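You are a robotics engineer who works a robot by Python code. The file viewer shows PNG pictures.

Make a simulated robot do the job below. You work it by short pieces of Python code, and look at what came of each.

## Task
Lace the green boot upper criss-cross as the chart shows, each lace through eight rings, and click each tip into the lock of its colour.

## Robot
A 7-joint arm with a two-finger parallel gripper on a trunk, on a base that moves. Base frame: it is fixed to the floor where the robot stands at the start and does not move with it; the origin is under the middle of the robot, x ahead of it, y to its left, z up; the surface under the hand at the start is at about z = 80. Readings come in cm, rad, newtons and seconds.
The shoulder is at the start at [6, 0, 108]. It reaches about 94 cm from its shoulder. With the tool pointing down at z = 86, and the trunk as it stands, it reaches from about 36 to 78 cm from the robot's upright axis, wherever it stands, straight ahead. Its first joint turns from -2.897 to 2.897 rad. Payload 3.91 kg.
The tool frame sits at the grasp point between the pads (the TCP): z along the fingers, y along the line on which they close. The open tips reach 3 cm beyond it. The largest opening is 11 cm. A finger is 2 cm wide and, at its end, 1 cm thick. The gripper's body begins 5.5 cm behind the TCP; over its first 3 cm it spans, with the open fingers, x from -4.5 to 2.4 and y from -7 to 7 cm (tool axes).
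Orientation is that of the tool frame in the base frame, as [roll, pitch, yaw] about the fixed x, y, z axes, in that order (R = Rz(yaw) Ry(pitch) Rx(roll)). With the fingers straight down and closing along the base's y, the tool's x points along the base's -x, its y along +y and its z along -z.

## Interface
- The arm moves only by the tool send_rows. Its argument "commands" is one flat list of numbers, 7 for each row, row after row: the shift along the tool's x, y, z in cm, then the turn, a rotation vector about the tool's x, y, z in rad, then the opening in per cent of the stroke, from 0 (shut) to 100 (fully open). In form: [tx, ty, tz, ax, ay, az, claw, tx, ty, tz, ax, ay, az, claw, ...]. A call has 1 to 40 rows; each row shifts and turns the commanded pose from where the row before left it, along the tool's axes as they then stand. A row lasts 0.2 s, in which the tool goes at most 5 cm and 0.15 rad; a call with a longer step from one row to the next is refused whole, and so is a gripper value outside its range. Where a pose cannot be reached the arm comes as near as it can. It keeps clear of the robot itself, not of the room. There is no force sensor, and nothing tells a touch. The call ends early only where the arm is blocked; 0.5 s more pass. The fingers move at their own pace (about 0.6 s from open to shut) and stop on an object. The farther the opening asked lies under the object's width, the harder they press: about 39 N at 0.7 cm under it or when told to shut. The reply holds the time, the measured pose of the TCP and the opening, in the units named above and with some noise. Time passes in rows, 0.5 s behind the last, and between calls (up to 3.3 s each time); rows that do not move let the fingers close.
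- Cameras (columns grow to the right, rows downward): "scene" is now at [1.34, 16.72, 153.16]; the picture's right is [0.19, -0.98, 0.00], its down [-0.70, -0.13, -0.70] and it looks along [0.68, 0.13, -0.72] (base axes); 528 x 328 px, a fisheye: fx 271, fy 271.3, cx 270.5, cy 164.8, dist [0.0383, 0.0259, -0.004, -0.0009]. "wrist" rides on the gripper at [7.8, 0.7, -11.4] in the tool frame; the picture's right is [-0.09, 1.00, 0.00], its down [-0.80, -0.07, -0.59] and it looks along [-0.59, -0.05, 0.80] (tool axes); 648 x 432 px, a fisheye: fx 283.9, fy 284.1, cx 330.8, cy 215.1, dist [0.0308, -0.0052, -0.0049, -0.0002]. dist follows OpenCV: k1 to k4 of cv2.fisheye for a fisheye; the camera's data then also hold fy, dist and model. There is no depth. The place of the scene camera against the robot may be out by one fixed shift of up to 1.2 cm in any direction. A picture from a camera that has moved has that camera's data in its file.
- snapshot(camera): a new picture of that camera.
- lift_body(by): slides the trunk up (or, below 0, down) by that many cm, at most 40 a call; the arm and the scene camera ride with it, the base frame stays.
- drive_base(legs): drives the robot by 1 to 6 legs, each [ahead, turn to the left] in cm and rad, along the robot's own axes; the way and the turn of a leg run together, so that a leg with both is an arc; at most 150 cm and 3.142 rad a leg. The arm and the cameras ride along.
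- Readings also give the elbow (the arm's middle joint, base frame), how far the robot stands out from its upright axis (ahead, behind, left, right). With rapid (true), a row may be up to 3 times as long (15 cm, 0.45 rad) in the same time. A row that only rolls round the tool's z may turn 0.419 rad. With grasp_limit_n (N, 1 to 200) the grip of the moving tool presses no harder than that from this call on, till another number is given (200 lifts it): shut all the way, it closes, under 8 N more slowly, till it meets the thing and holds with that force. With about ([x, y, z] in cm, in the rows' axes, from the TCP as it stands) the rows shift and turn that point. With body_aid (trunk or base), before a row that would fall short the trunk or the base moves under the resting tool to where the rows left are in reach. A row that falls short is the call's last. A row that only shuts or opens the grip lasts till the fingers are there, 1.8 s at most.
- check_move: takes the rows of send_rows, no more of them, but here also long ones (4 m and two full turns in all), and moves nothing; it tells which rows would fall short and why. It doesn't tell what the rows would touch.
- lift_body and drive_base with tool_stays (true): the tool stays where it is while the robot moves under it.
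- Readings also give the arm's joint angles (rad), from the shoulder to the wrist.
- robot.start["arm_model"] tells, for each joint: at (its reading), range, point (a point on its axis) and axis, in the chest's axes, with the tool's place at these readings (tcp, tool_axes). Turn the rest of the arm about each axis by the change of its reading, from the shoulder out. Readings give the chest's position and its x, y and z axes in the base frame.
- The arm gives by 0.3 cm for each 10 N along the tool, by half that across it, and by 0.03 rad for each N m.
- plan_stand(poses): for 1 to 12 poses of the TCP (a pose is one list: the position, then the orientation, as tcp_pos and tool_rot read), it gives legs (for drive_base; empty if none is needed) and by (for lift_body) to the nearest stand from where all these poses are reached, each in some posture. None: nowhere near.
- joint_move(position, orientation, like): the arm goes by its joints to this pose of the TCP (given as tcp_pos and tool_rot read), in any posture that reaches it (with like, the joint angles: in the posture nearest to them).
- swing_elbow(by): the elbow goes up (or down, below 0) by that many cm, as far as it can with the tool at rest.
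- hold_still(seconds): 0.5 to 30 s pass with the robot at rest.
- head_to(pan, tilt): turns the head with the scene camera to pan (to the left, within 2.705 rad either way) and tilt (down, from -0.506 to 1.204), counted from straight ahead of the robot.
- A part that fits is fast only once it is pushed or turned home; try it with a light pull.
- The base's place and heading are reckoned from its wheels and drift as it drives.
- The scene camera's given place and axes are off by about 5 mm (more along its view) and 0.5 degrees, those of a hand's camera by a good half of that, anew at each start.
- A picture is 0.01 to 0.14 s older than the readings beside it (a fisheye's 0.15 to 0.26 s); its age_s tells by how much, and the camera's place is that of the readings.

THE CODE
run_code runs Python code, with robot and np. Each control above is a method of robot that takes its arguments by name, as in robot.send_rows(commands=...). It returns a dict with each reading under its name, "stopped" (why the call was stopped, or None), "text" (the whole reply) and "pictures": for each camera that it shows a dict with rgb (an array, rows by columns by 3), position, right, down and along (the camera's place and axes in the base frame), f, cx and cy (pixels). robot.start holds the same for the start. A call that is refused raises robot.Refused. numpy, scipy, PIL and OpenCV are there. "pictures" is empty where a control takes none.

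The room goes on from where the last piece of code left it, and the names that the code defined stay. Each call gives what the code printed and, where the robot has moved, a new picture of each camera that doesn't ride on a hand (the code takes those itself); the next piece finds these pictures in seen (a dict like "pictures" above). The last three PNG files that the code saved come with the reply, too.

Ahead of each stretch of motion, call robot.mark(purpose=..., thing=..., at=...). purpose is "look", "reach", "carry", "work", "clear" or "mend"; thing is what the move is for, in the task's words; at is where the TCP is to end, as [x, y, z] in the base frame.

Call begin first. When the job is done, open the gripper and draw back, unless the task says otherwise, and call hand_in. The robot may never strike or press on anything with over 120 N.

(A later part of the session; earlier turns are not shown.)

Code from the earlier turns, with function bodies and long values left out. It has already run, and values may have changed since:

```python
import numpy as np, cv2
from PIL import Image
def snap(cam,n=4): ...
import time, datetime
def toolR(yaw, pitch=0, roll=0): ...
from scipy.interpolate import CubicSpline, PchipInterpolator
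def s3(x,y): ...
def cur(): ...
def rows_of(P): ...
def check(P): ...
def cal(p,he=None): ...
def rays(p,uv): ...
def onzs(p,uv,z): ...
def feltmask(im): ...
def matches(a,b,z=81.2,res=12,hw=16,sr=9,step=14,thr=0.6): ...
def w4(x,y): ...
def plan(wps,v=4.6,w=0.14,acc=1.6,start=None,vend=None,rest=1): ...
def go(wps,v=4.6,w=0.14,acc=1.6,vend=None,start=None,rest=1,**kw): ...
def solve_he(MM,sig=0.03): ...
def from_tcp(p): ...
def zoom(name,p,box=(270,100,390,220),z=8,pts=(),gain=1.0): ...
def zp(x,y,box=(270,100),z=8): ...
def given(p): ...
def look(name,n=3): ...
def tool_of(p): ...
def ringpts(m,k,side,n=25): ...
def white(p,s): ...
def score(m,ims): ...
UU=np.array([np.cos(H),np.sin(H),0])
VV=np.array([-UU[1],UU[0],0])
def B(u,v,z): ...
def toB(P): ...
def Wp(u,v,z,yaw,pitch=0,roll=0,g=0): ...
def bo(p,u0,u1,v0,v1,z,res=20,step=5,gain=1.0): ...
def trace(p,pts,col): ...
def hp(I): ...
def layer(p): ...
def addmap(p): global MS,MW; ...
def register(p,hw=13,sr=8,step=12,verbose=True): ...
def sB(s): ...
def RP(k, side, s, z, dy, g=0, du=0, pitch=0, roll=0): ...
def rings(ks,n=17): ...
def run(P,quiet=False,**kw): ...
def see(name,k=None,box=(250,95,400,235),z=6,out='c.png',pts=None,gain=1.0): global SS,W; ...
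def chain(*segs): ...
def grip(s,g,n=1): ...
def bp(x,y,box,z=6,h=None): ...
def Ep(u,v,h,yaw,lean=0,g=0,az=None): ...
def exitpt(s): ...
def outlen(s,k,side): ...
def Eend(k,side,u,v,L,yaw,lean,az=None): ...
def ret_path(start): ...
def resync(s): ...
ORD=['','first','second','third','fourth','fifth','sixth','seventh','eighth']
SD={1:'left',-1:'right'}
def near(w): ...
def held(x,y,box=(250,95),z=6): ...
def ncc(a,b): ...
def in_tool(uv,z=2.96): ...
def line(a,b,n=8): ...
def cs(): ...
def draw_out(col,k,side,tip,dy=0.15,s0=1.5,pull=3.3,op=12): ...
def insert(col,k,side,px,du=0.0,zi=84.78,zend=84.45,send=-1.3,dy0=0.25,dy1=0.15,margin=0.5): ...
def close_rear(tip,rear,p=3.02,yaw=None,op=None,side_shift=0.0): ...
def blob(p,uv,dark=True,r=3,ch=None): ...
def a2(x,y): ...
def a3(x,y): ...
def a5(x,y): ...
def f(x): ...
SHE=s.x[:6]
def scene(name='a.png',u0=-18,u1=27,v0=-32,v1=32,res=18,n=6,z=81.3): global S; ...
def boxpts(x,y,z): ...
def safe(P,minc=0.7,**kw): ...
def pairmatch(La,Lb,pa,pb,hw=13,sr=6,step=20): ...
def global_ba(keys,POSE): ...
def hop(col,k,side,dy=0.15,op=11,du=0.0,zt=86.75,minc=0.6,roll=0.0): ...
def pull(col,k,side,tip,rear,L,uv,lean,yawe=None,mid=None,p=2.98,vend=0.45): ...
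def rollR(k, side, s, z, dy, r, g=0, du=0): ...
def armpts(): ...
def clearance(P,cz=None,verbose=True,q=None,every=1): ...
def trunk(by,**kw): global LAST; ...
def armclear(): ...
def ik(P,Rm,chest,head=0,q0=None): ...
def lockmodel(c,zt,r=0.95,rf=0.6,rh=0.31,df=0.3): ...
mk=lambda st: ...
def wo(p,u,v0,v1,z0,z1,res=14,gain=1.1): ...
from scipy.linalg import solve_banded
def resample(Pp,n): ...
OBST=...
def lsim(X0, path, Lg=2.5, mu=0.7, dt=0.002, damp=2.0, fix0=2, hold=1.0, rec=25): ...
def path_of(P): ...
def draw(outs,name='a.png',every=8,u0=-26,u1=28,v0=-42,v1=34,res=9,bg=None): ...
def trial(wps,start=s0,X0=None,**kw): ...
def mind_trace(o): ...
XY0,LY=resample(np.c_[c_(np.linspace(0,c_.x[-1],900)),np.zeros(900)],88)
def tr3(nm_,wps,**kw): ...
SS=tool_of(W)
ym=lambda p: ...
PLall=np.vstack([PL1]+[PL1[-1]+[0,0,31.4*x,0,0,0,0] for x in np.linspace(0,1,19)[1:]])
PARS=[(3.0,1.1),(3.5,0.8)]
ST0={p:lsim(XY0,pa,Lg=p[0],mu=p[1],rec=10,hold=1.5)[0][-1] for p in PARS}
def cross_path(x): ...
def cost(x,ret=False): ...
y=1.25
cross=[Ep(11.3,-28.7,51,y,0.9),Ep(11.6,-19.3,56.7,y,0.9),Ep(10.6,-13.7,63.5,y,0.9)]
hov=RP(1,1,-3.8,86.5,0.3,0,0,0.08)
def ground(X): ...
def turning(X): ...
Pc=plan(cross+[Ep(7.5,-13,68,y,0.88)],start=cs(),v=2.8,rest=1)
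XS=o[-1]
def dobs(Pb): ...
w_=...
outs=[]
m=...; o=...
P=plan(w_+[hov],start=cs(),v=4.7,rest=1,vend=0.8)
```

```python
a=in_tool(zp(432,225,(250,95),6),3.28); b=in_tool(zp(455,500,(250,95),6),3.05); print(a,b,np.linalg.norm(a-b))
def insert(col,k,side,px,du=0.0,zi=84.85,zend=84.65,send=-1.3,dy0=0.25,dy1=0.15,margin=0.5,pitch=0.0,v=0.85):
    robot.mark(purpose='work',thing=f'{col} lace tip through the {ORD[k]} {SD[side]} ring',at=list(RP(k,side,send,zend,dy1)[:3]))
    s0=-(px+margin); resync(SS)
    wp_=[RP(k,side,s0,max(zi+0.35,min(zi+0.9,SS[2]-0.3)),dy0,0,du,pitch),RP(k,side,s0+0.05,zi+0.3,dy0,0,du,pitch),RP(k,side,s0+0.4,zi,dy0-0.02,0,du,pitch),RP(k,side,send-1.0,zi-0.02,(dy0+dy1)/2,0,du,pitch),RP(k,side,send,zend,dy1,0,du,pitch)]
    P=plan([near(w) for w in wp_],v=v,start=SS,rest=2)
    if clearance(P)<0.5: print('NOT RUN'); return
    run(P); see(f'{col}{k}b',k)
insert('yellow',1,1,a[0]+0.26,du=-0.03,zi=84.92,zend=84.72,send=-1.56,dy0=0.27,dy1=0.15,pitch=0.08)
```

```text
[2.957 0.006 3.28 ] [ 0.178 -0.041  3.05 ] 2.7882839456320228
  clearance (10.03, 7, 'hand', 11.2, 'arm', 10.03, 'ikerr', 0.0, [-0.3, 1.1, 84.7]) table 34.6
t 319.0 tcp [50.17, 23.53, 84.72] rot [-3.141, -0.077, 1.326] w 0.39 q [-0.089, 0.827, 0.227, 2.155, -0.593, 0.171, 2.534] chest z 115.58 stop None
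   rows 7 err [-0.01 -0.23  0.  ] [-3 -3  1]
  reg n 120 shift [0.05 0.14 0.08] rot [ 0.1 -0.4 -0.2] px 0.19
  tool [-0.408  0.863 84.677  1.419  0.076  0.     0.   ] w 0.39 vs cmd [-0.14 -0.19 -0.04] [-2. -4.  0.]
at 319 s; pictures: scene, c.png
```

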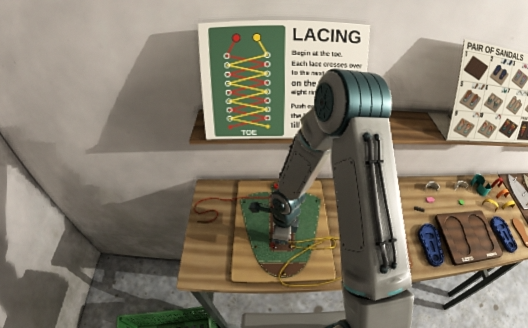

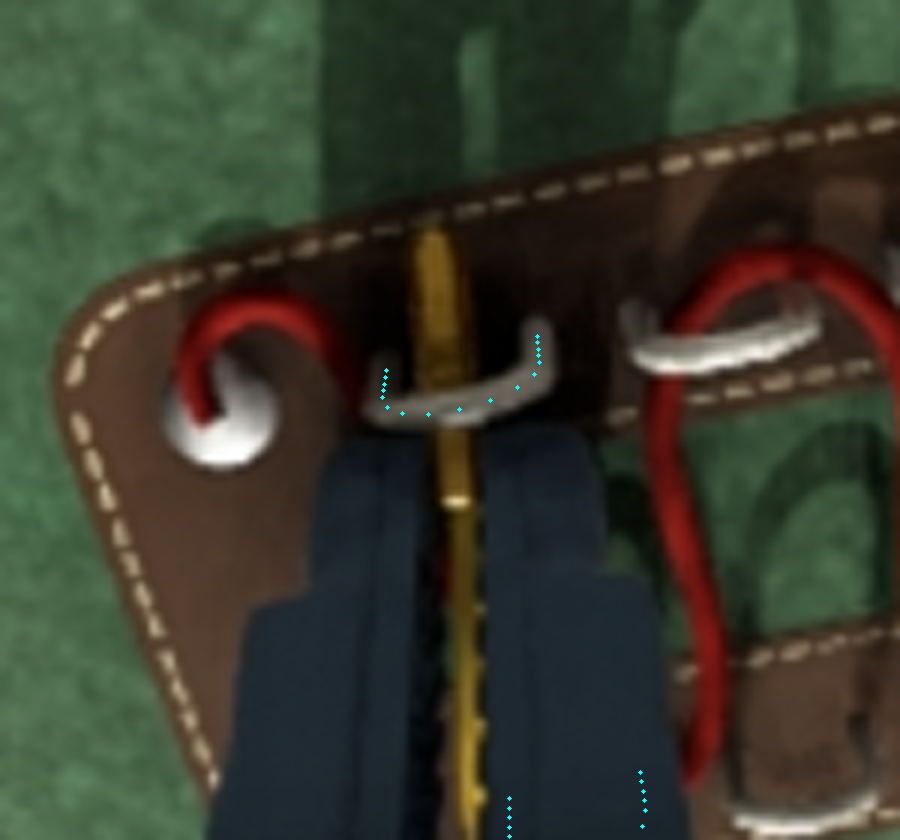

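```python
hop('yellow',1,1)
```

```text
clearance (9.37, 7, 'hand', 9.82, 'arm', 9.37, 'ikerr', 0.0, [0.2, 4.1, 86.6]) table 34.6
t 321.5 tcp [50.96, 26.49, 86.54] rot [-3.139, 0.004, 1.326] w 1.41 q [-0.194, 0.799, 0.23, 2.093, -0.569, 0.314, 2.613] chest z 115.62 stop None
   rows 9 err [ 0.01 -0.28 -0.01] [-3 -4  3]
  reg n 152 shift [-0.11  0.32  0.07] rot [-0.5 -0.1 -2.7] px 0.19
  tool [ 0.161  4.237 86.496  1.418 -0.003  0.003 13.   ] w 1.41 vs cmd [-0.07  0.1  -0.05] [-3. -3.  3.]
at 321 s; pictures: scene, c.png
```

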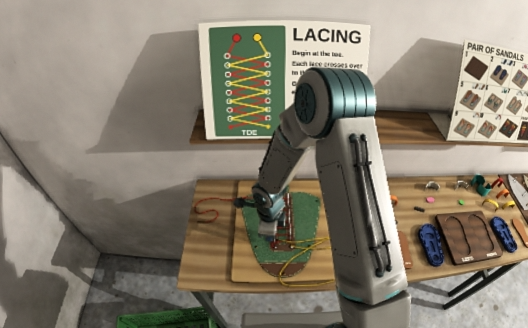

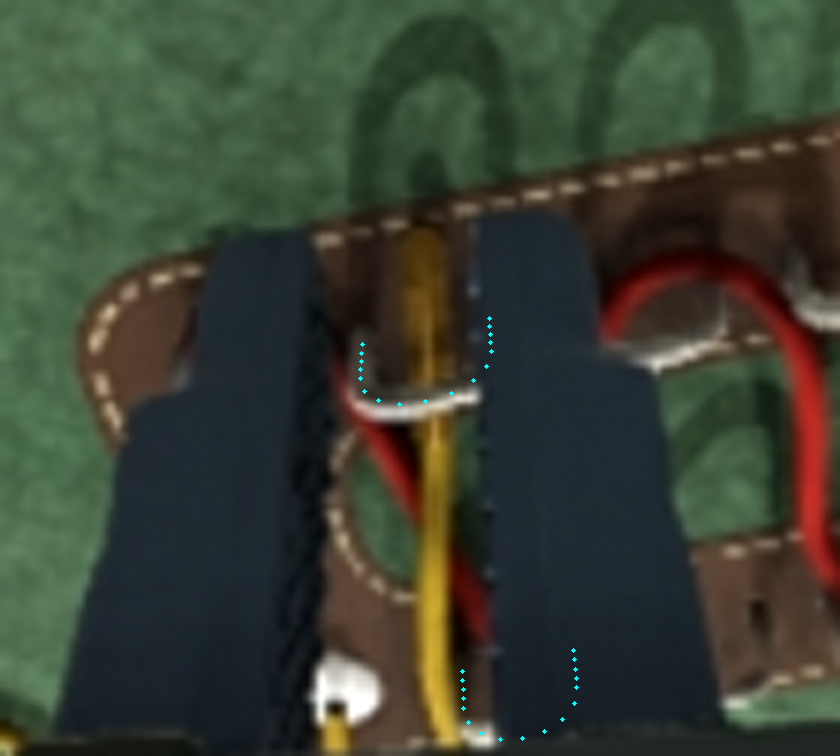

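```python
t=bp(423,228,(260,130)); print(t); draw_out('yellow',1,1,t)
```

```text
[ 0.311  3.963 81.36 ]
sticks out 1.38 du 0.07 back 3.12
t 325.7 tcp [50.86, 26.96, 84.55] rot [3.137, 0.0, 1.332] w 1.34 q [-0.248, 0.845, 0.175, 2.08, -0.55, 0.257, 2.602] chest z 115.62 stop None
   rows 18 err [-0.19 -0.2   0.13] [ 3  0 -5]
  reg n 134 shift [0.06 0.18 0.03] rot [ 0.1 -1.3 -1.6] px 0.19
  tool [ 0.275  4.485 84.403  1.422  0.001 -0.004 12.   ] w 1.34 vs cmd [-0.02 -0.04 -0.02] [ 2.  1. -4.]
at 326 s; pictures: scene, c.png
```

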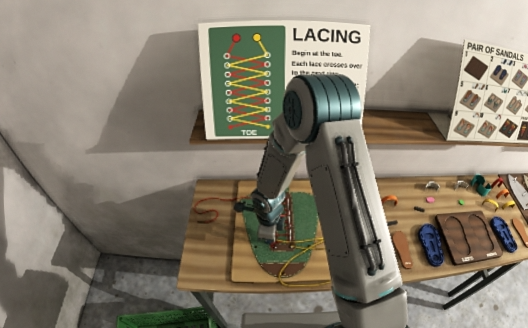

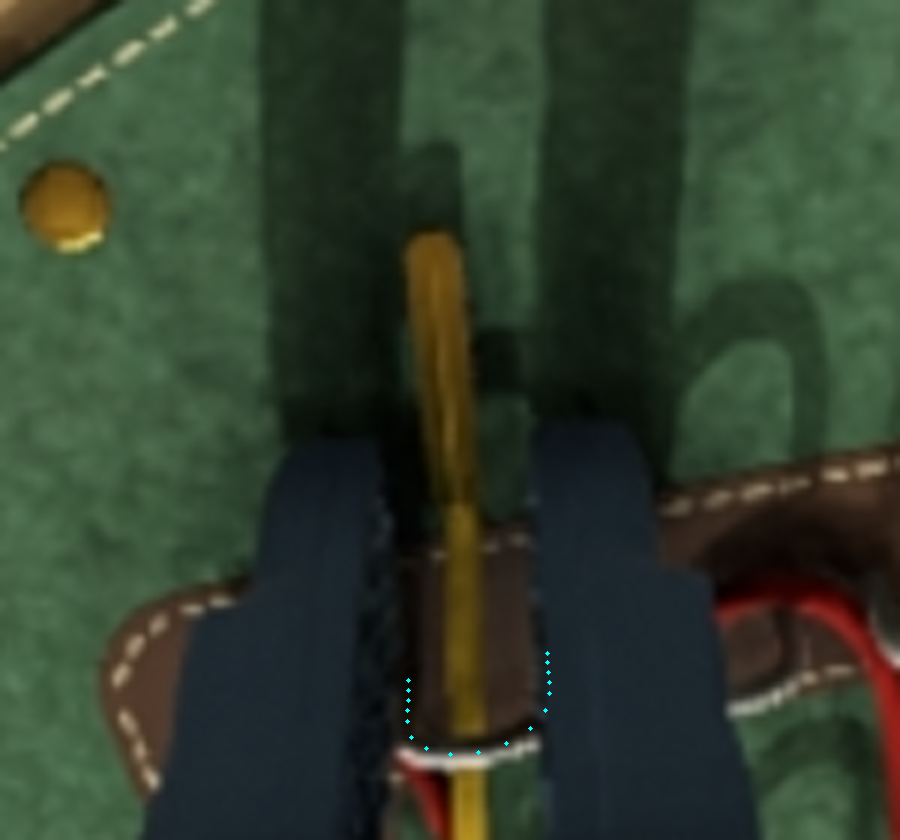

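```python
tip=bp(432,232,(250,95)); rear=bp(460,505,(250,95)); print(tip,rear,np.linalg.norm(tip-rear))
for uv,lean in [((-12,24),1.0),((-14,16),1.0),((-16,12),1.0),((-18,10),1.1),((-16,14),1.2),((-20,12),1.2)]:
    E=Eend(1,1,uv[0],uv[1],96.4,1.7,lean); q,e,pts=ik(E[:3],toolR(*E[3:6]),np.array([4.5,15.42,115.6]),-0.105,np.array([0.5,-0.2,0.2,1.2,0,0.9,1.8])); print(uv,lean,sB(E)[:3],q.round(2),round(e,2))
```

```text
[ 0.74   7.425 81.36 ] [ 0.309  4.607 81.36 ] 2.8517810310659115
(-12, 24) 1.0 [-13.816  22.71  177.744] [-0.89  0.23  0.23  0.21 -0.18  1.64  2.39] 3.38
(-14, 16) 1.0 [-15.986  14.888 178.899] [-0.79  0.13  0.22  0.21 -0.16  1.76  2.3 ] 2.58
(-16, 12) 1.0 [-18.051  10.966 179.042] [-0.74  0.08  0.22  0.21 -0.14  1.82  2.27] 1.97
(-18, 10) 1.1 [-20.188   8.822 178.633] [-0.57 -0.08  0.2   0.43  0.04  1.69  2.24] 0.0
(-16, 14) 1.2 [-18.231  12.598 178.376] [-0.54 -0.15  0.2   0.68  0.12  1.41  2.25] 0.0
(-20, 12) 1.2 [-22.117  10.468 177.867] [-0.33 -0.28  0.2   0.8   0.38  1.43  2.19] 0.0
at 326 s; pictures: none, as the robot has not moved
```

```python
E=Eend(1,1,-14,17,96.0,1.7,1.3); q,e,pts=ik(E[:3],toolR(*E[3:6]),np.array([4.5,15.42,115.6]),-0.105,np.array([0.5,-0.2,0.2,1.2,0,0.9,1.8])); print(q.round(2),e)
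P=pull('yellow',1,1,tip,rear,70,(-10.5,17),0.7,1.65,vend=0.8)
if safe(P):
    print(outlen(cur(),1,1)); scene('a.png',-22,27,-36,32,16,n=3)
    W=look('y1e',2); Image.fromarray(cv2.resize(np.clip(W['rgb'],0,255).astype(np.uint8),None,fx=2,fy=2,interpolation=cv2.INTER_CUBIC)).save('b.png')
```

```text
[-0.53 -0.2   0.2   0.88  0.15  1.16  2.24] 1.367738445384723e-05
grip at [ 0.289  4.48  84.31   1.419  0.     0.    12.   ]
every row is in reach
  clearance (7.51, 11, 'hand', 7.51, 'arm', 12.69, 'ikerr', 0.0, [-1.9, 16.0, 99.3]) table 34.7
t 331.8 tcp [39.95, 39.96, 152.56] rot [2.576, -0.432, 1.68] w 0.44 q [-0.227, -0.291, 0.38, 1.496, 0.23, 1.229, 2.114] chest z 115.68 stop None
   rows 28 err [ 0.07 -0.25 -0.14] [-6  0  4]
69.79056937244451
at 333 s; pictures: scene, a.png, b.png
```

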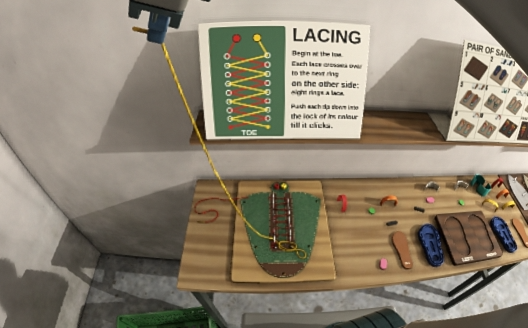

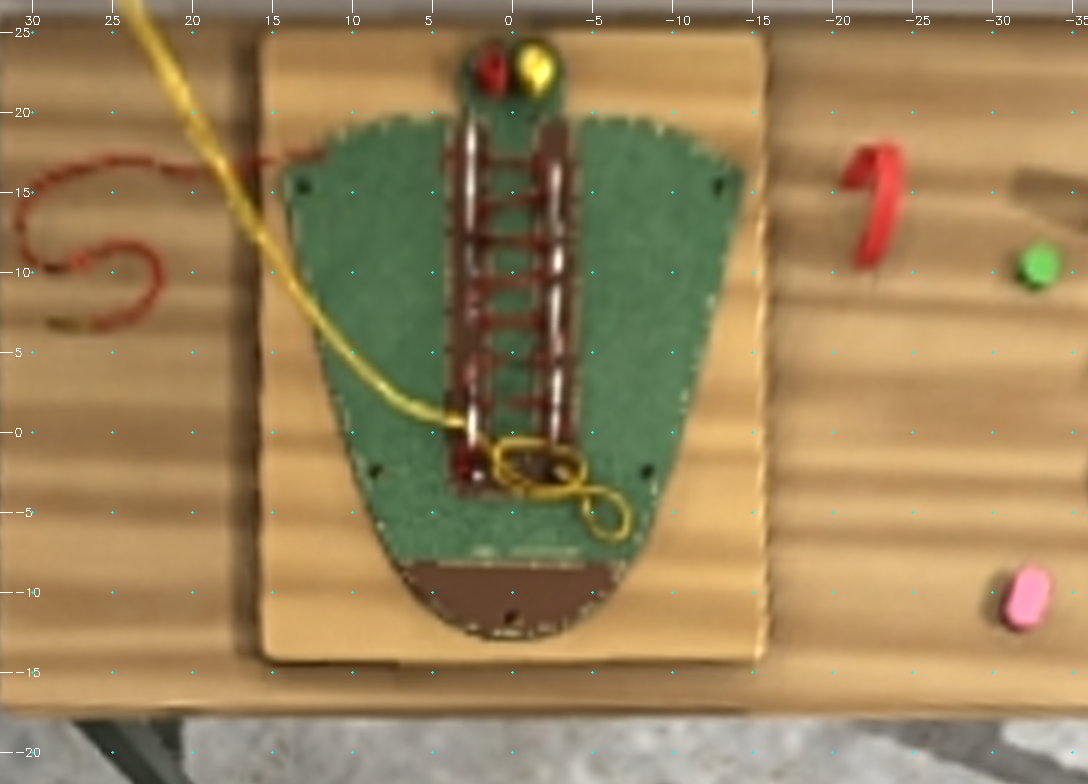

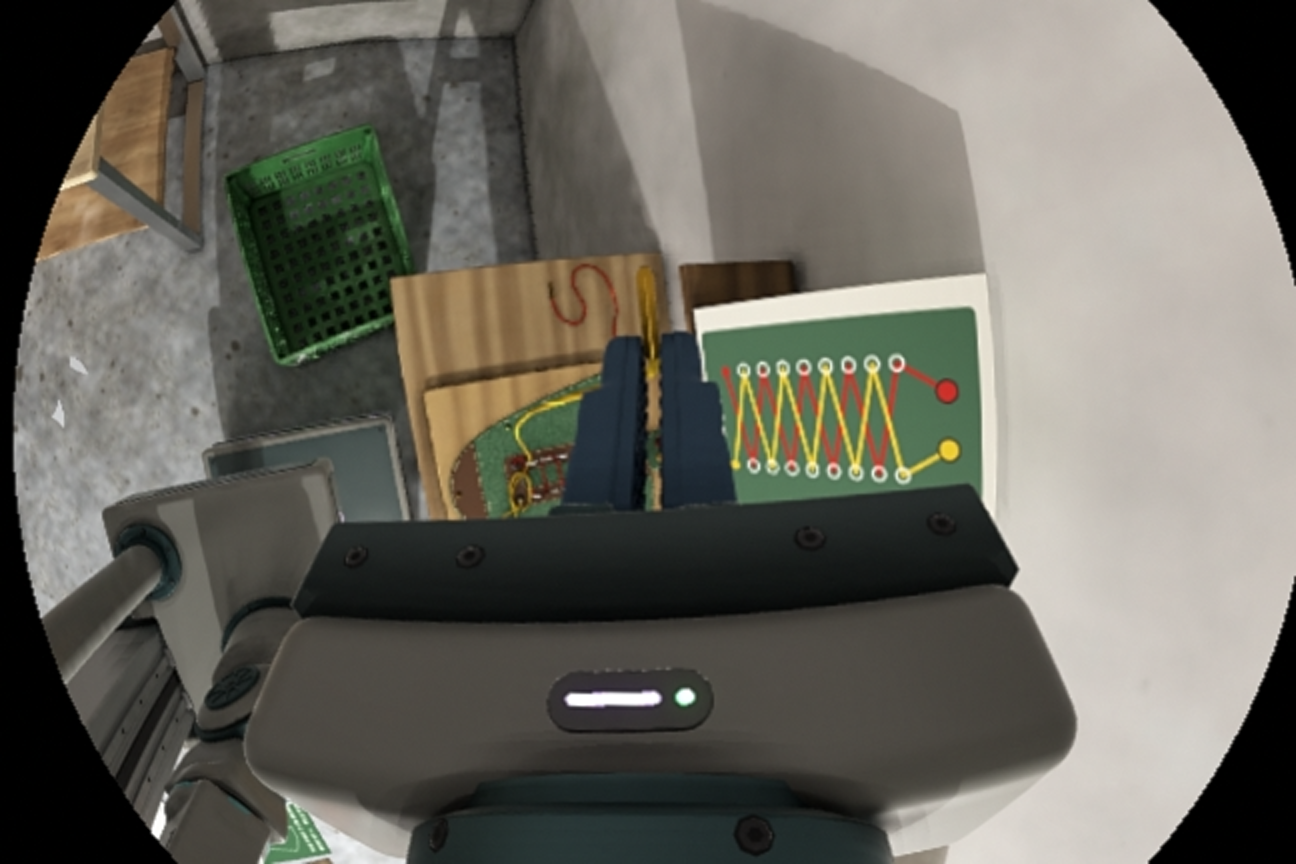

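```python
S=cal(snap('scene',16),SHE); W=look('y1e',12)
a=zoom(None,S,(262,228,312,268),16,(),1.3); b=zoom(None,W,(235,215,285,265),13,(),1.4)
Image.fromarray(np.hstack([a,b[:640]])).save('a.png')
```

```text
at 333 s; pictures: a.png
```

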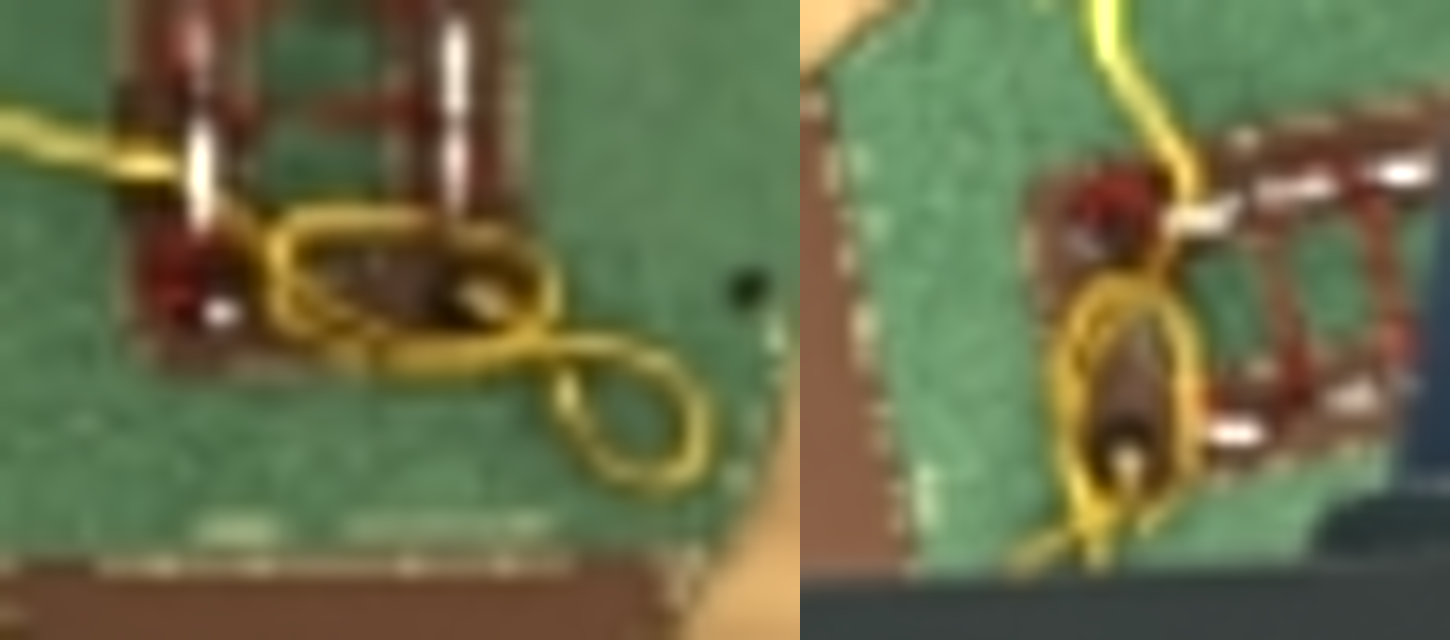

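```python
E=Eend(1,1,-12.5,17,86.0,1.68,1.05)
robot.mark(purpose='work',thing='pull the yellow lace through the first left ring',at=list(E[:3]))
def closeup(name,box=(262,228,312,268),z=16,n=10):
    global S,W
    S=cal(snap('scene',n),SHE); W=look(name,n); a=zoom(None,S,box,z,(),1.3)
    Image.fromarray(a).save('a.png'); Image.fromarray(cv2.resize(np.clip(W['rgb'],0,255).astype(np.uint8),None,fx=2,fy=2,interpolation=cv2.INTER_CUBIC)).save('b.png')
if safe(plan([E],start=cs(),v=2.2,rest=1)): closeup('y1f')
```

```text
every row is in reach
  clearance (30.99, 0, 'hand', 30.99, 'arm', 45.45, 'ikerr', 0.0, [-12.0, 16.5, 152.7]) table 34.7
t 335.5 tcp [37.34, 39.41, 168.22] rot [2.223, -0.603, 1.9] w 0.44 q [-0.309, -0.272, 0.291, 1.133, 0.272, 1.232, 2.133] chest z 115.54 stop None
   rows 10 err [ 0.05 -0.37 -0.  ] [ 5 -1  3]
at 339 s; pictures: scene, a.png, b.png
```

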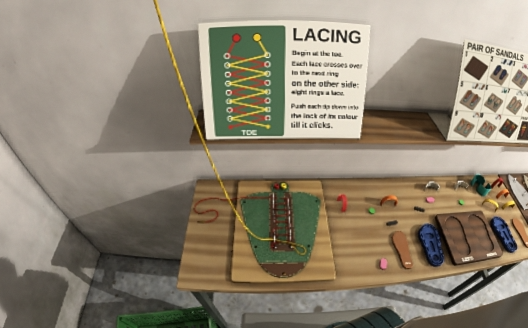

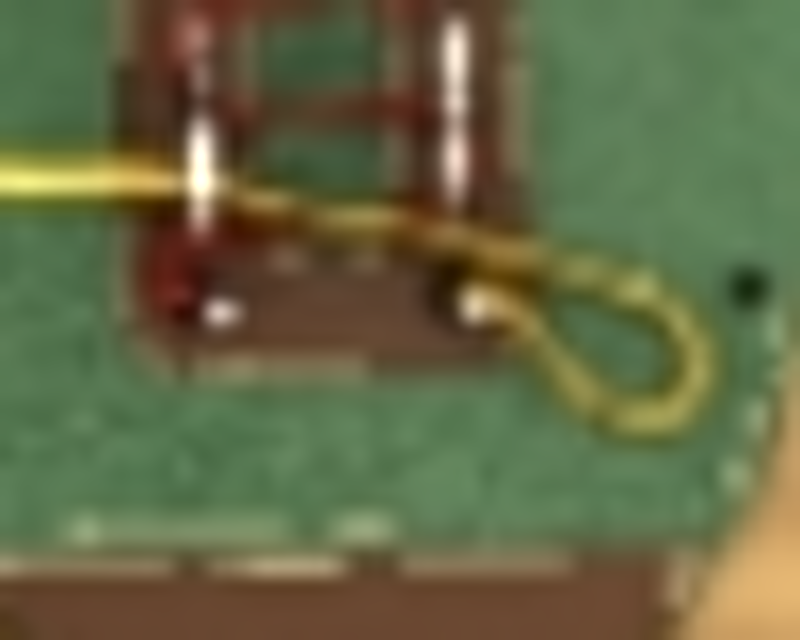

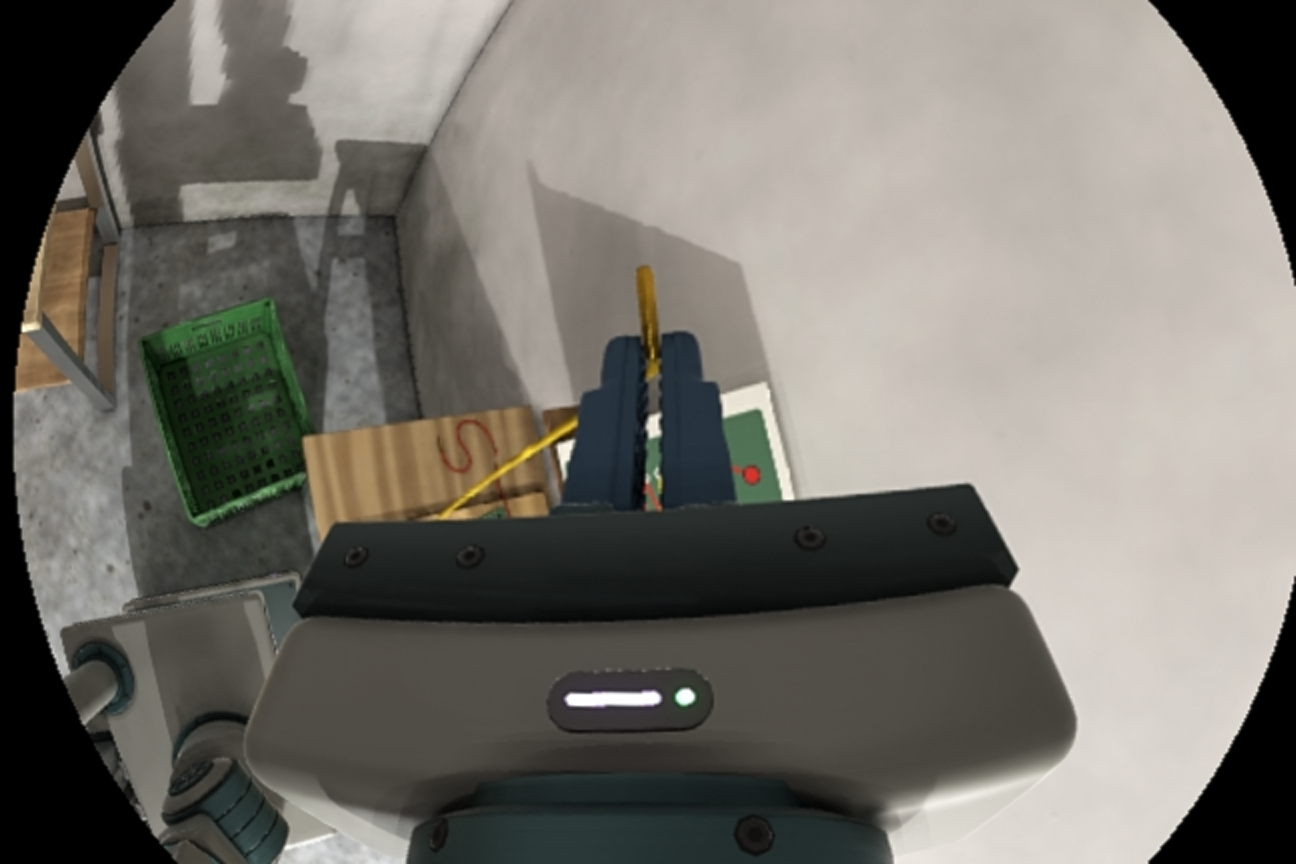

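```python
E=Eend(1,1,-14,17,96.5,1.7,1.3)
robot.mark(purpose='work',thing='pull the yellow lace through the first left ring',at=list(E[:3]))
if safe(plan([E],start=cs(),v=2.2,rest=1,vend=0.45)): closeup('y1g')
```

```text
every row is in reach
  clearance (34.61, 0, 'hand', 38.0, 'arm', 50.76, 'ikerr', 0.0, [-14.6, 15.8, 168.2]) table 34.6
t 341.5 tcp [35.5, 39.11, 178.16] rot [1.929, -0.693, 2.098] w 0.44 q [-0.293, -0.192, 0.323, 0.826, 0.284, 1.208, 2.182] chest z 115.54 stop None
   rows 9 err [-0.02 -0.45  0.03] [-1  2  4]
at 343 s; pictures: scene, a.png, b.png
```

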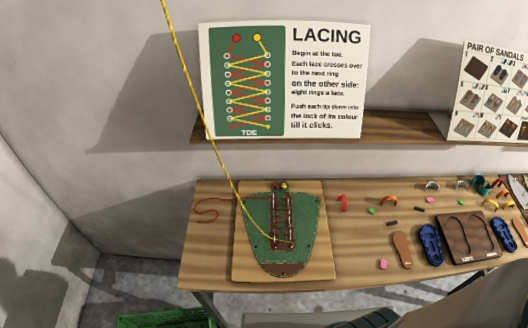

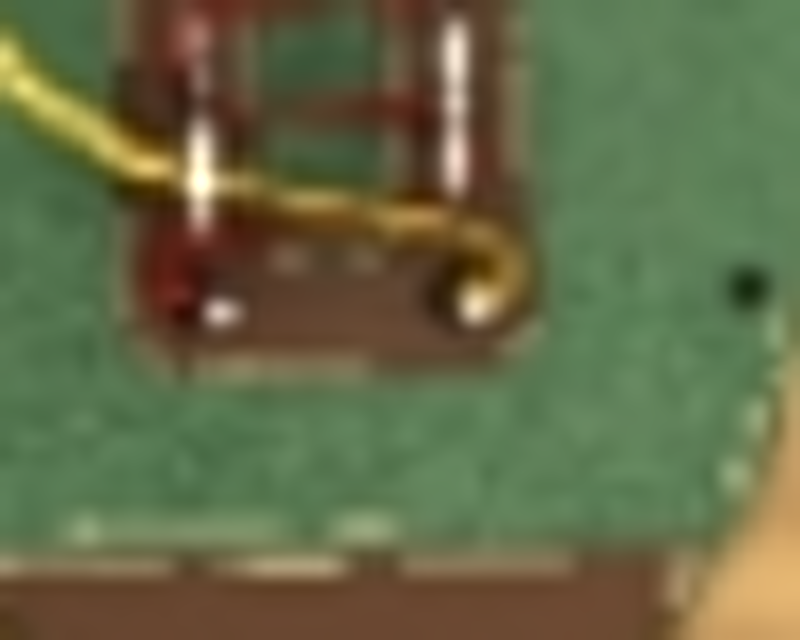

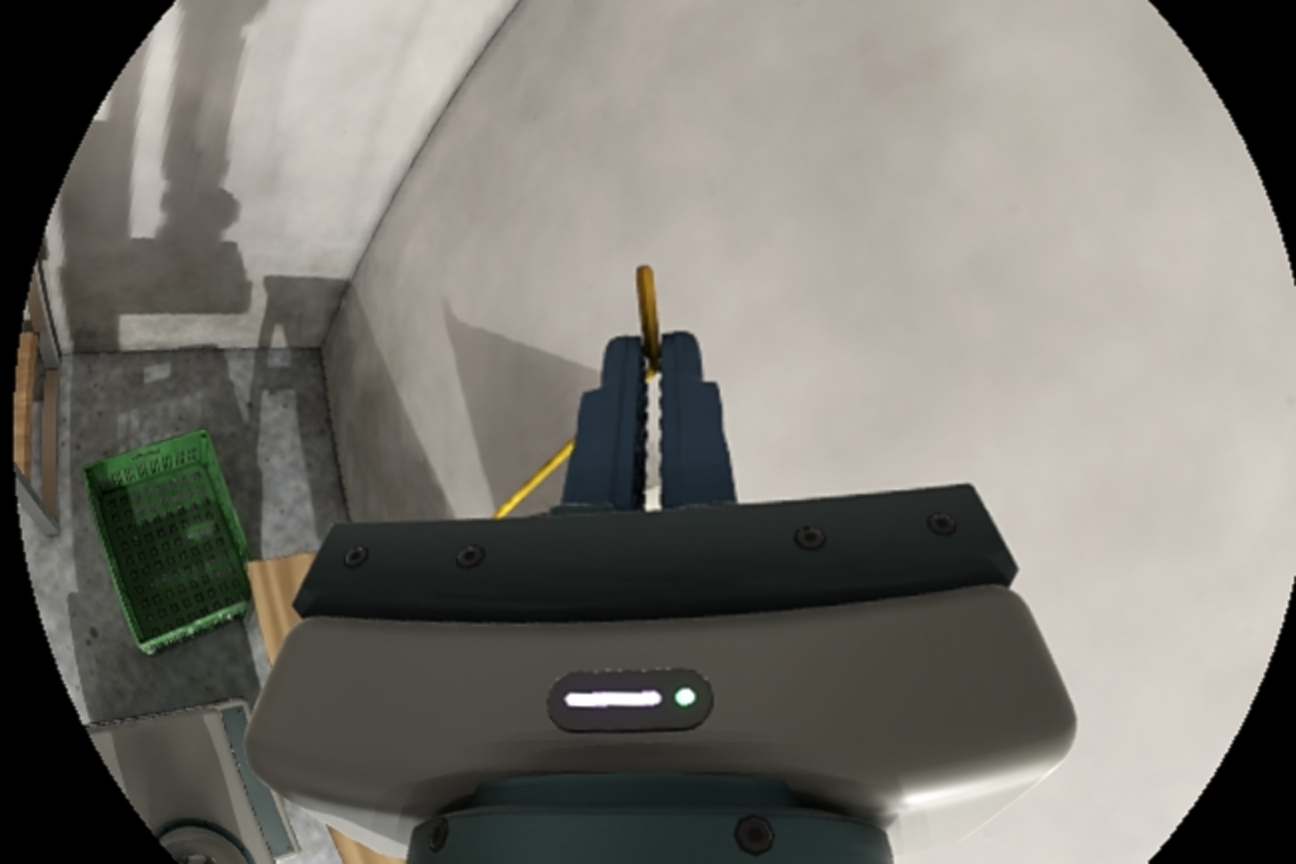

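```python
import math
def bvec(d): return np.array([d@UU,d@VV,d[2]])
def path9(P): return np.array([np.r_[toB(exitpt(s)),bvec(toolR(*s[3:6])[:,0]),bvec(toolR(*s[3:6])[:,2])] for s in P])
def twist_of(e,d0,d1):
    t=e.tolist(); a=t[0]; k=d0[0]*a[0]+d0[1]*a[1]+d0[2]*a[2]; x,y,z=d0[0]-k*a[0],d0[1]-k*a[1],d0[2]-k*a[2]
    for b in t[1:]:
        k=(x*b[0]+y*b[1]+z*b[2])/(1+a[0]*b[0]+a[1]*b[1]+a[2]*b[2]); x-=k*(a[0]+b[0]); y-=k*(a[1]+b[1]); z-=k*(a[2]+b[2]); a=b
    u_=np.array([x,y,z]); return math.atan2(np.cross(u_,d1)@e[-1],u_@d1)
def crs(a,b): return np.stack([a[:,1]*b[:,2]-a[:,2]*b[:,1],a[:,2]*b[:,0]-a[:,0]*b[:,2],a[:,0]*b[:,1]-a[:,1]*b[:,0]],1)
def lsim2(X0,path,Lg=3.2,mu=0.95,dt=0.002,damp=0.5,gj=0.75,th0=0.0,hold=0.6,rec=25,V0=None,sgn=1,lag=0.0,tt=None):
    X=X0.copy(); n=len(X); h=np.linalg.norm(np.diff(X,axis=0),axis=1).mean(); V=np.zeros_like(X) if V0 is None else V0.copy(); g=981.; kb=g*Lg**3/h**4
    w=np.ones(n); w[:2]=0; w[-2:]=0; tt=np.arange(len(path))*0.2 if tt is None else tt; ts=np.arange(0,tt[-1]+hold,dt); F=PchipInterpolator(tt,path,axis=0)(np.minimum(ts,tt[-1]))
    off=X[-2]-F[0,:3]; F[:,:3]+=off*np.exp(-ts/0.3)[:,None]
    lam=np.zeros(n-1); out=[]; th=th0; mind={k:99 for k in OBST}; ths=[]
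    for it in range(len(ts)):
        c=X[:-2]-2*X[1:-1]+X[2:]; a=np.zeros_like(X); a[:-2]-=c; a[1:-1]+=2*c; a[2:]-=c; a*=kb; a[:,2]-=g
        cv=V[:-2]-2*V[1:-1]+V[2:]; a[:-2]-=15*cv; a[1:-1]+=30*cv; a[2:]-=15*cv
        e=np.diff(X,axis=0); e/=np.linalg.norm(e,axis=1)[:,None]; ft=lam[:,None]*e; a[:-1]+=ft; a[1:]-=ft
        if gj:
            if it%5==0:
                t_=twist_of(e,(0,0,-1.),F[it,6:9]); th=t_+2*np.pi*round((th-t_)/(2*np.pi))
            kbv=crs(e[:-1],e[1:])/(1+(e[:-1]*e[1:]).sum(1))[:,None]/h*(sgn*gj*g*Lg**3*th/(h*n)/h)
            a[:-2]+=kbv; a[2:]-=kbv
        Y=X+(V*(1-damp*dt)+a*dt)*dt*w[:,None]
        pen=np.maximum(ground(Y)-Y[:,2],0)*w; Y[:,2]+=pen
        d=Y[:,:2]-X[:,:2]; dn=np.linalg.norm(d,axis=1)+1e-12; Y[:,:2]-=d*np.minimum(1,mu*np.minimum(pen,6*g*dt*dt)/dn)[:,None]
        dr=F[it,3:6]/np.linalg.norm(F[it,3:6]); Y[-1]=F[it,:3]+h*dr; Y[-2]=F[it,:3]
        e=np.diff(Y,axis=0); l=np.linalg.norm(e,axis=1); e/=l[:,None]; ab=np.zeros((3,n-1)); ab[1]=w[:-1]+w[1:]+1e-3; o=-w[1:-1]*(e[:-1]*e[1:]).sum(1); ab[0,1:]=o; ab[2,:-1]=o
        dl=solve_banded((1,1),ab,(l-h)*((w[:-1]+w[1:])>0),check_finite=False); dx=dl[:,None]*e; Y[:-1]+=dx*w[:-1,None]; Y[1:]-=dx*w[1:,None]; lam=0.98*lam+0.3*dl/dt**2
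        V=(Y-X)/dt; X=Y
        if it%rec==0:
            out.append(X.copy()); ths.append(th)
            for k,(O_,r) in OBST.items(): mind[k]=min(mind[k],np.linalg.norm(X[:,None]-O_[None],axis=2).min()-r-0.15)
    return np.array(out),{k:round(float(v),1) for k,v in mind.items()},np.array(ths)
# sign test: numerical gradient of the twist
Xt=XS.copy(); E_=lambda X:(lambda e:e/np.linalg.norm(e,axis=1)[:,None])(np.diff(X,axis=0)); d1=np.cross(E_(Xt)[-1],[0,0,1.]); i=30
gr=np.array([(twist_of(E_(Xt+1e-5*np.eye(len(Xt))[:,[i]]*np.eye(3)[j]),(0,0,-1.),d1)-twist_of(E_(Xt),(0,0,-1.),d1))/1e-5 for j in range(3)])
e=E_(Xt); kv=crs(e[:-1],e[1:])/(1+(e[:-1]*e[1:]).sum(1))[:,None]/1.213; a=np.zeros_like(Xt); a[:-2]+=kv; a[2:]-=kv; print(-gr,a[i])
```

```text
[ 0.015  0.035 -0.03 ] [ 0.015  0.035 -0.03 ]
at 343 s; pictures: none, as the robot has not moved
```

```python
y=1.25
PL3=plan([Ep(1,-14,76,y,0.85),Ep(-8,-14,85,y,0.85),Ep(-12,-4,83.5,y,0.8),Ep(-12,2,72,y,0.68),Ep(-16,-6,60,y,0.55),Ep(-16,-22,48,y,0.45),Ep(-8,-31,38,y,0.35),Ep(3.5,-30,27,y,0.3),Ep(5,-19,16,y,0.2),Ep(-0.5,-12,6.5,y,0.05),Ep(-3.3,-6.5,2.8,y),hov],start=Pc[-1],v=4.7,rest=1,vend=0.8)
full=np.vstack([PLall]+[PLall[-1:]]*5+[Pc]+[Pc[-1:]]*15+[PL3]); p9=path9(full)
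outs=[]; t0=time.time()
for gj,dm,mu in [(0,0.3,0.95),(0.75,0.3,0.95),(0.75,0.3,0.55),(2.0,0.3,0.7)]:
    o,m,th=lsim2(XY0,p9,gj=gj,damp=dm,mu=mu); outs.append(o[-170:]); print(gj,dm,mu,m,turning(o[-1]),th[::30].round(1),time.time()-t0)
draw(outs,every=12)
```

```text
0 0.3 0.95 {'strap': 0.5, 'green': 0.9, 'pink': 2.5} 0.99 [0. 0. 0. 0. 0. 0. 0. 0. 0. 0. 0. 0. 0. 0. 0.] 3.749959945678711
0.75 0.3 0.95 {'strap': 0.4, 'green': 0.9, 'pink': 2.5} 0.99 [-0.2 -0.1 -0.1  0.6  2.2  2.6  3.3 -1.7 -1.7 -1.5  0.7  4.3  2.2 -0.4 -0.2] 11.114229202270508
0.75 0.3 0.55 {'strap': -0.1, 'green': 0.9, 'pink': 2.5} 0.99 [-0.2 -0.1 -0.1  0.6  2.2  2.5  3.4 -1.6 -1.8 -1.6  1.2  4.5  2.  -0.4 -0.5] 18.23692750930786
2.0 0.3 0.7 {'strap': 0.4, 'green': 0.9, 'pink': 2.5} 0.99 [-0.2 -0.1 -0.1  0.6  2.2  2.5  3.3 -1.7 -1.7 -1.5  0.7  4.1  1.9 -0.5 -0.5] 24.18392014503479
at 343 s; pictures: a.png
```

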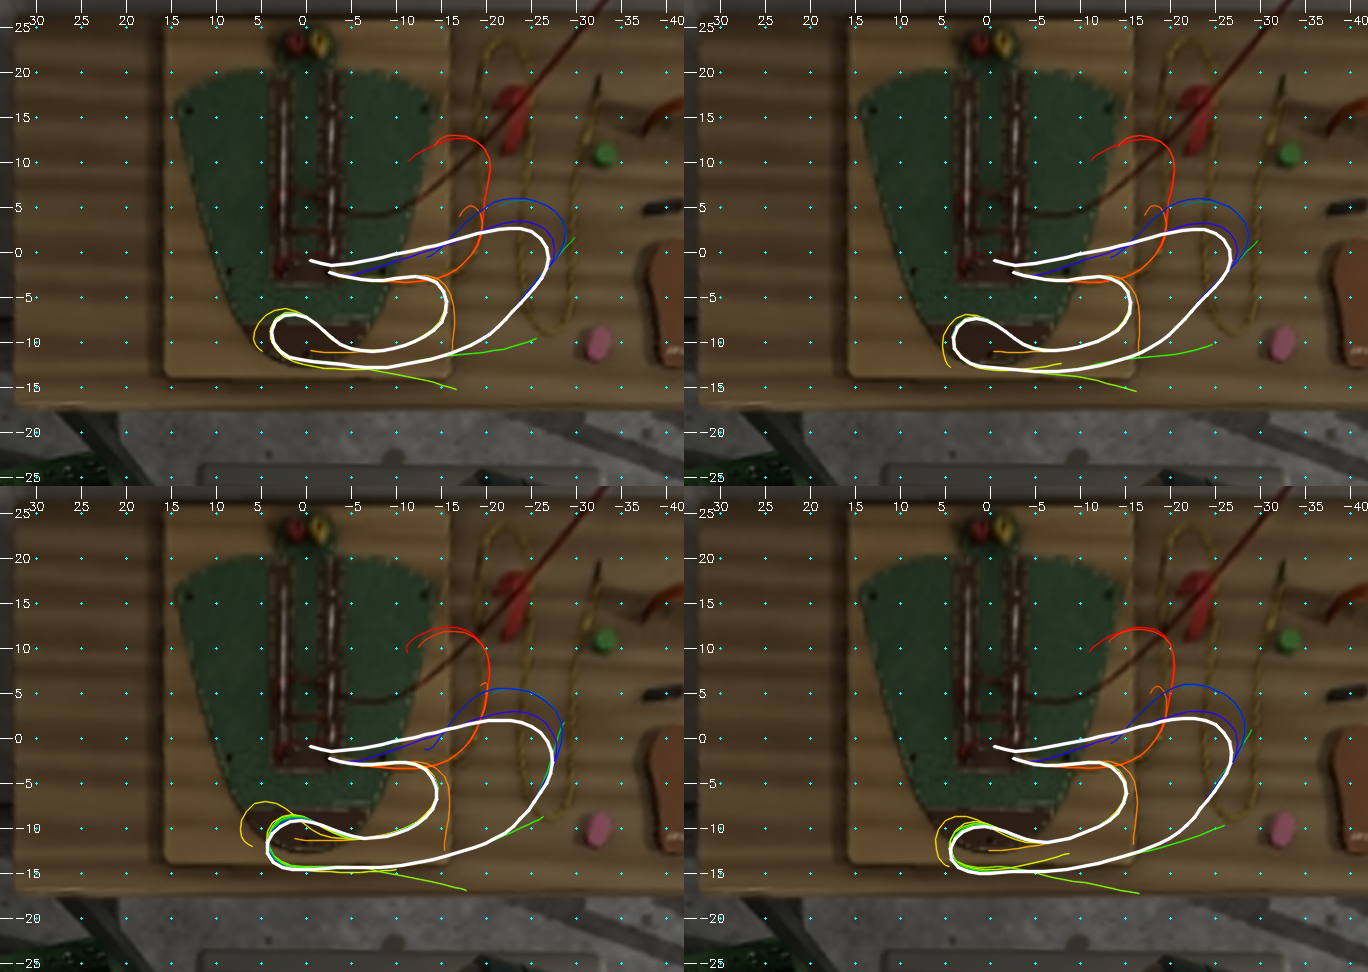

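```python
OBST['red']=(np.array([[7.5,29,80.3],[7.5,26.5,80.3],[7.8,24,80.3],[9.5,22.3,80.3],[12,23,80.3],[17,20,80.3],[17.5,14,81.3],[17.5,8,81.3]]),0.3)
def hang(k,side,s,extra=1.8,h=1.25,**kw):
    p=path9(s[None])[0]; r=np.array([2.5*(k-1),side*2.6,81.6]); L=np.linalg.norm(p[:3]-r)+extra+1.2; n=int(round(L/h))+1
    def mk(a):
        K=np.array([r-[0,side*0.6,0],r+[0,side*1.0,0],r+[0,side*a,0.0]+(p[:3]-r)*0.06,(r+p[:3])/2+[0,side*a*0.3,0],p[:3]-2*p[3:6]-[0,0,2.5],p[:3],p[:3]+1.2*p[3:6]])
        d=np.r_[0,np.cumsum(np.linalg.norm(np.diff(K,axis=0),axis=1))]; return resample(PchipInterpolator(d,K)(np.linspace(0,d[-1],900)),n+1)
    a=min(np.arange(1,25,0.25),key=lambda a:abs(mk(a)[1]-L-1.2)); X=mk(a)[0]
    X[1]=X[0]+[0,side*np.linalg.norm(X[1]-X[0]),0]
    return lsim2(X,np.array([p,p]),gj=0,damp=6,hold=1.5)[0][-1]
def tryl(X0,opts,start,hv,v=4.7,pars=((3.2,0.95,0.4),(3.0,0.6,0.8)),**kw):
    outs=[]
    for k_,w_ in opts.items():
        P=plan(w_+[hv],start=start,v=v,rest=1,vend=0.8); oo=[]
        for Lg,mu,dm in pars:
            o,m,_=lsim2(X0,path9(P),Lg=Lg,mu=mu,damp=dm,gj=0); oo.append(o); print(k_,len(P),m,turning(o[-1]))
        outs.append(np.concatenate([oo[1][-1:],oo[0][-1:]]))
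    draw(outs,every=1,**kw)
X1=hang(1,1,cs()); print(len(X1),np.linalg.norm(np.diff(X1,axis=0),axis=1).sum())
hov=RP(2,-1,-3.55,86.5,0.25); hov[3]+=2*np.pi
opts={'a':[Ep(-19,7,86,1.9,1.0),Ep(-19,8,74,2.2,0.75),Ep(-18,22,63,2.6,0.6),Ep(-15,34,53,3.0,0.5),Ep(-3,35,41,3.4,0.4),Ep(5,29,29,3.8,0.3),Ep(6,19,18,4.2,0.25),Ep(4,12,8,4.6,0.1),Ep(1,6,3,4.85)],
      'b':[Ep(-18,5,87,1.9,1.0),Ep(-19,4,74,2.2,0.75),Ep(-18,18,63,2.6,0.6),Ep(-16,33,52,3.0,0.5),Ep(-4,35,40,3.4,0.4),Ep(5,30,28,3.8,0.3),Ep(5,20,16,4.2,0.25),Ep(2,13,7,4.6,0.1),Ep(0.5,6,3,4.85)],
      'c':[Ep(-17,2,87,1.9,1.0),Ep(-18,-2,74,2.2,0.75),Ep(-18,12,62,2.6,0.6),Ep(-17,30,50,3.0,0.5),Ep(-6,35,38,3.4,0.4),Ep(4,30,26,3.8,0.3),Ep(4.5,20,15,4.2,0.2),Ep(2,13,6.5,4.6,0.1),Ep(0.5,6,3,4.85)],
      'd':[Ep(-20,9,85,1.9,1.0),Ep(-21,11,72,2.2,0.75),Ep(-19,26,61,2.6,0.6),Ep(-12,37,51,3.0,0.5),Ep(0,36,40,3.4,0.4),Ep(6,28,29,3.8,0.4),Ep(7,18,18,4.2,0.35),Ep(4,11,8,4.6,0.1),Ep(1,6,3,4.85)]}
tryl(X1,opts,cs(),hov)
```

```text
82 101.42993370874204
a 36 {'strap': 24.6, 'green': 34.0, 'pink': 33.6, 'red': 0.4} -0.92
a 36 {'strap': 24.6, 'green': 34.0, 'pink': 33.6, 'red': 0.4} -0.92
b 37 {'strap': 24.6, 'green': 34.0, 'pink': 33.6, 'red': 0.2} -0.92
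b 37 {'strap': 24.6, 'green': 34.0, 'pink': 33.6, 'red': 0.2} -0.92
c 39 {'strap': 24.6, 'green': 34.0, 'pink': 27.2, 'red': 0.9} -0.92
c 39 {'strap': 24.6, 'green': 34.0, 'pink': 26.9, 'red': 1.5} -0.92
d 36 {'strap': 24.6, 'green': 34.0, 'pink': 33.6, 'red': -0.1} -0.92
d 36 {'strap': 24.6, 'green': 34.0, 'pink': 33.6, 'red': 0.2} -0.92
at 343 s; pictures: a.png
```

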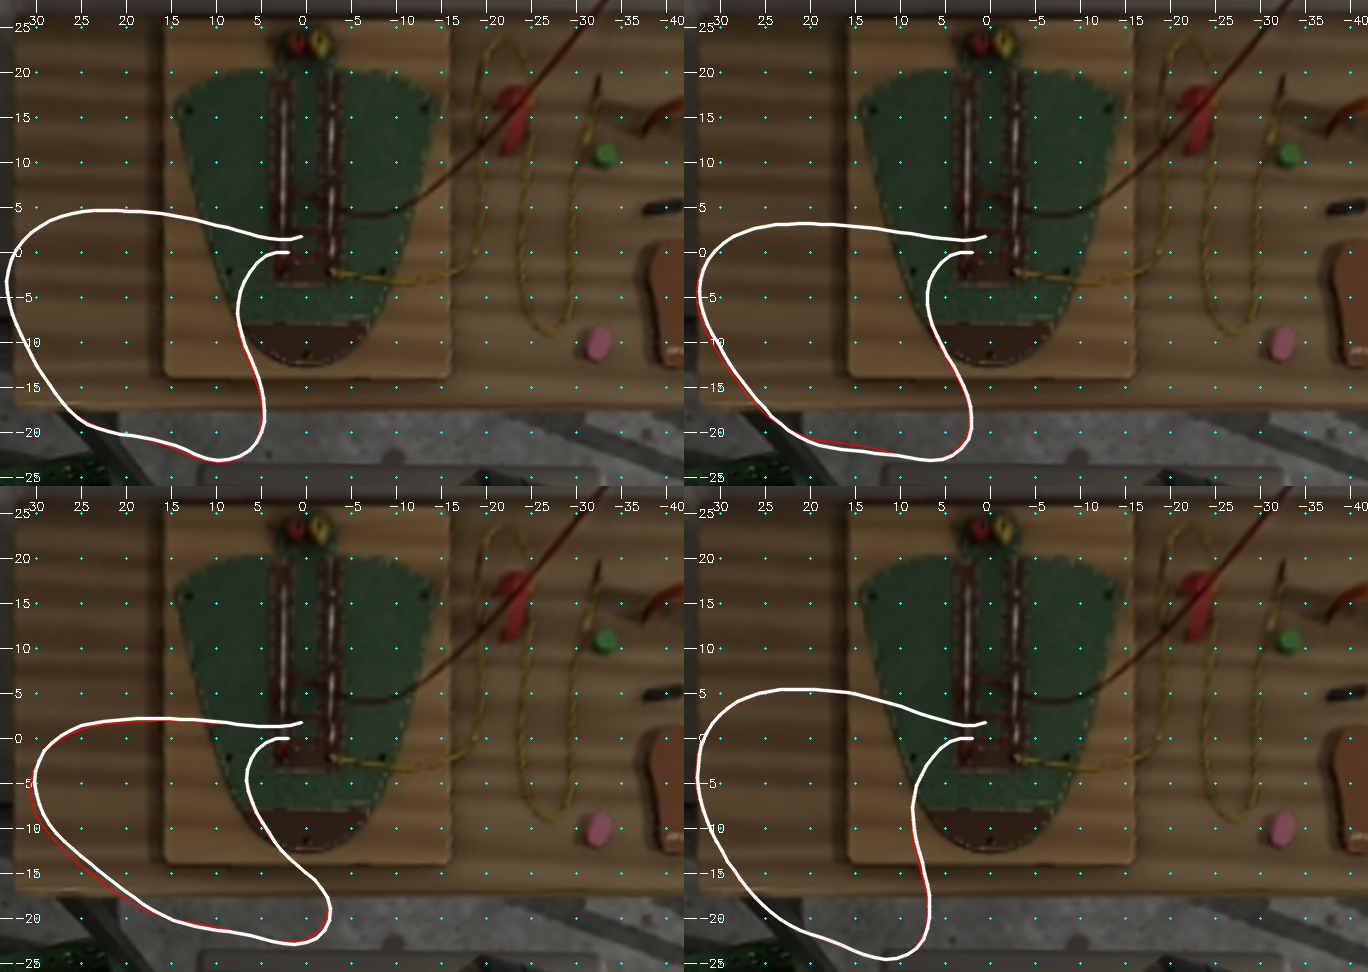

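```python
opts={'a':[Ep(-13,3,88,1.9,1.05),Ep(-12.5,-3,75,2.2,0.8),Ep(-13,10,62,2.6,0.6),Ep(-14,28,51,3.0,0.5),Ep(-7,34,39,3.4,0.4),Ep(2,31,27,3.8,0.3),Ep(4,21,15,4.2,0.2),Ep(2,13,6.5,4.6,0.1),Ep(0.5,6,3,4.85)],
      'b':[Ep(-13,1,88,1.9,1.05),Ep(-12.5,-5,75,2.2,0.8),Ep(-13.5,9,62,2.6,0.6),Ep(-14.5,27,49,3.0,0.5),Ep(-8,33,37,3.4,0.4),Ep(1,31,26,3.8,0.3),Ep(3.5,21,14.5,4.2,0.2),Ep(2,13,6.3,4.6,0.1),Ep(0.5,6,3,4.85)],
      'c':[Ep(-14,0,87,1.9,1.05),Ep(-13.5,-3,73,2.2,0.8),Ep(-14,13,60,2.6,0.6),Ep(-14,30,48,3.0,0.5),Ep(-5,33,36,3.4,0.4),Ep(2.5,28,24,3.8,0.3),Ep(3.5,19,13,4.2,0.2),Ep(1.5,12,5.6,4.6,0.1),Ep(0.5,6,3,4.85)],
      'd':[Ep(-14,-2,87,1.9,1.05),Ep(-14,-6,74,2.2,0.8),Ep(-14.5,10,60,2.6,0.6),Ep(-14,28,46,3.0,0.5),Ep(-5,32,34,3.4,0.4),Ep(2,27,22,3.8,0.3),Ep(3,18,12,4.2,0.2),Ep(1.5,11.5,5.3,4.6,0.1),Ep(0.5,6,3,4.85)]}
tryl(X1,opts,cs(),hov)
```

```text
a 38 {'strap': 24.6, 'green': 30.8, 'pink': 20.3, 'red': 0.6} 1.08
a 38 {'strap': 24.6, 'green': 30.5, 'pink': 20.3, 'red': 1.0} 1.08
b 39 {'strap': 24.6, 'green': 30.2, 'pink': 18.6, 'red': 1.5} 1.08
b 39 {'strap': 24.6, 'green': 29.9, 'pink': 18.6, 'red': 1.9} 1.08
c 39 {'strap': 24.6, 'green': 32.4, 'pink': 19.3, 'red': 1.2} 1.08
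c 39 {'strap': 24.6, 'green': 31.8, 'pink': 19.2, 'red': 1.8} 1.08
d 40 {'strap': 24.6, 'green': 32.1, 'pink': 18.4, 'red': 1.8} 1.08
d 40 {'strap': 24.6, 'green': 32.3, 'pink': 18.2, 'red': 2.3} 1.08
at 343 s; pictures: a.png
```

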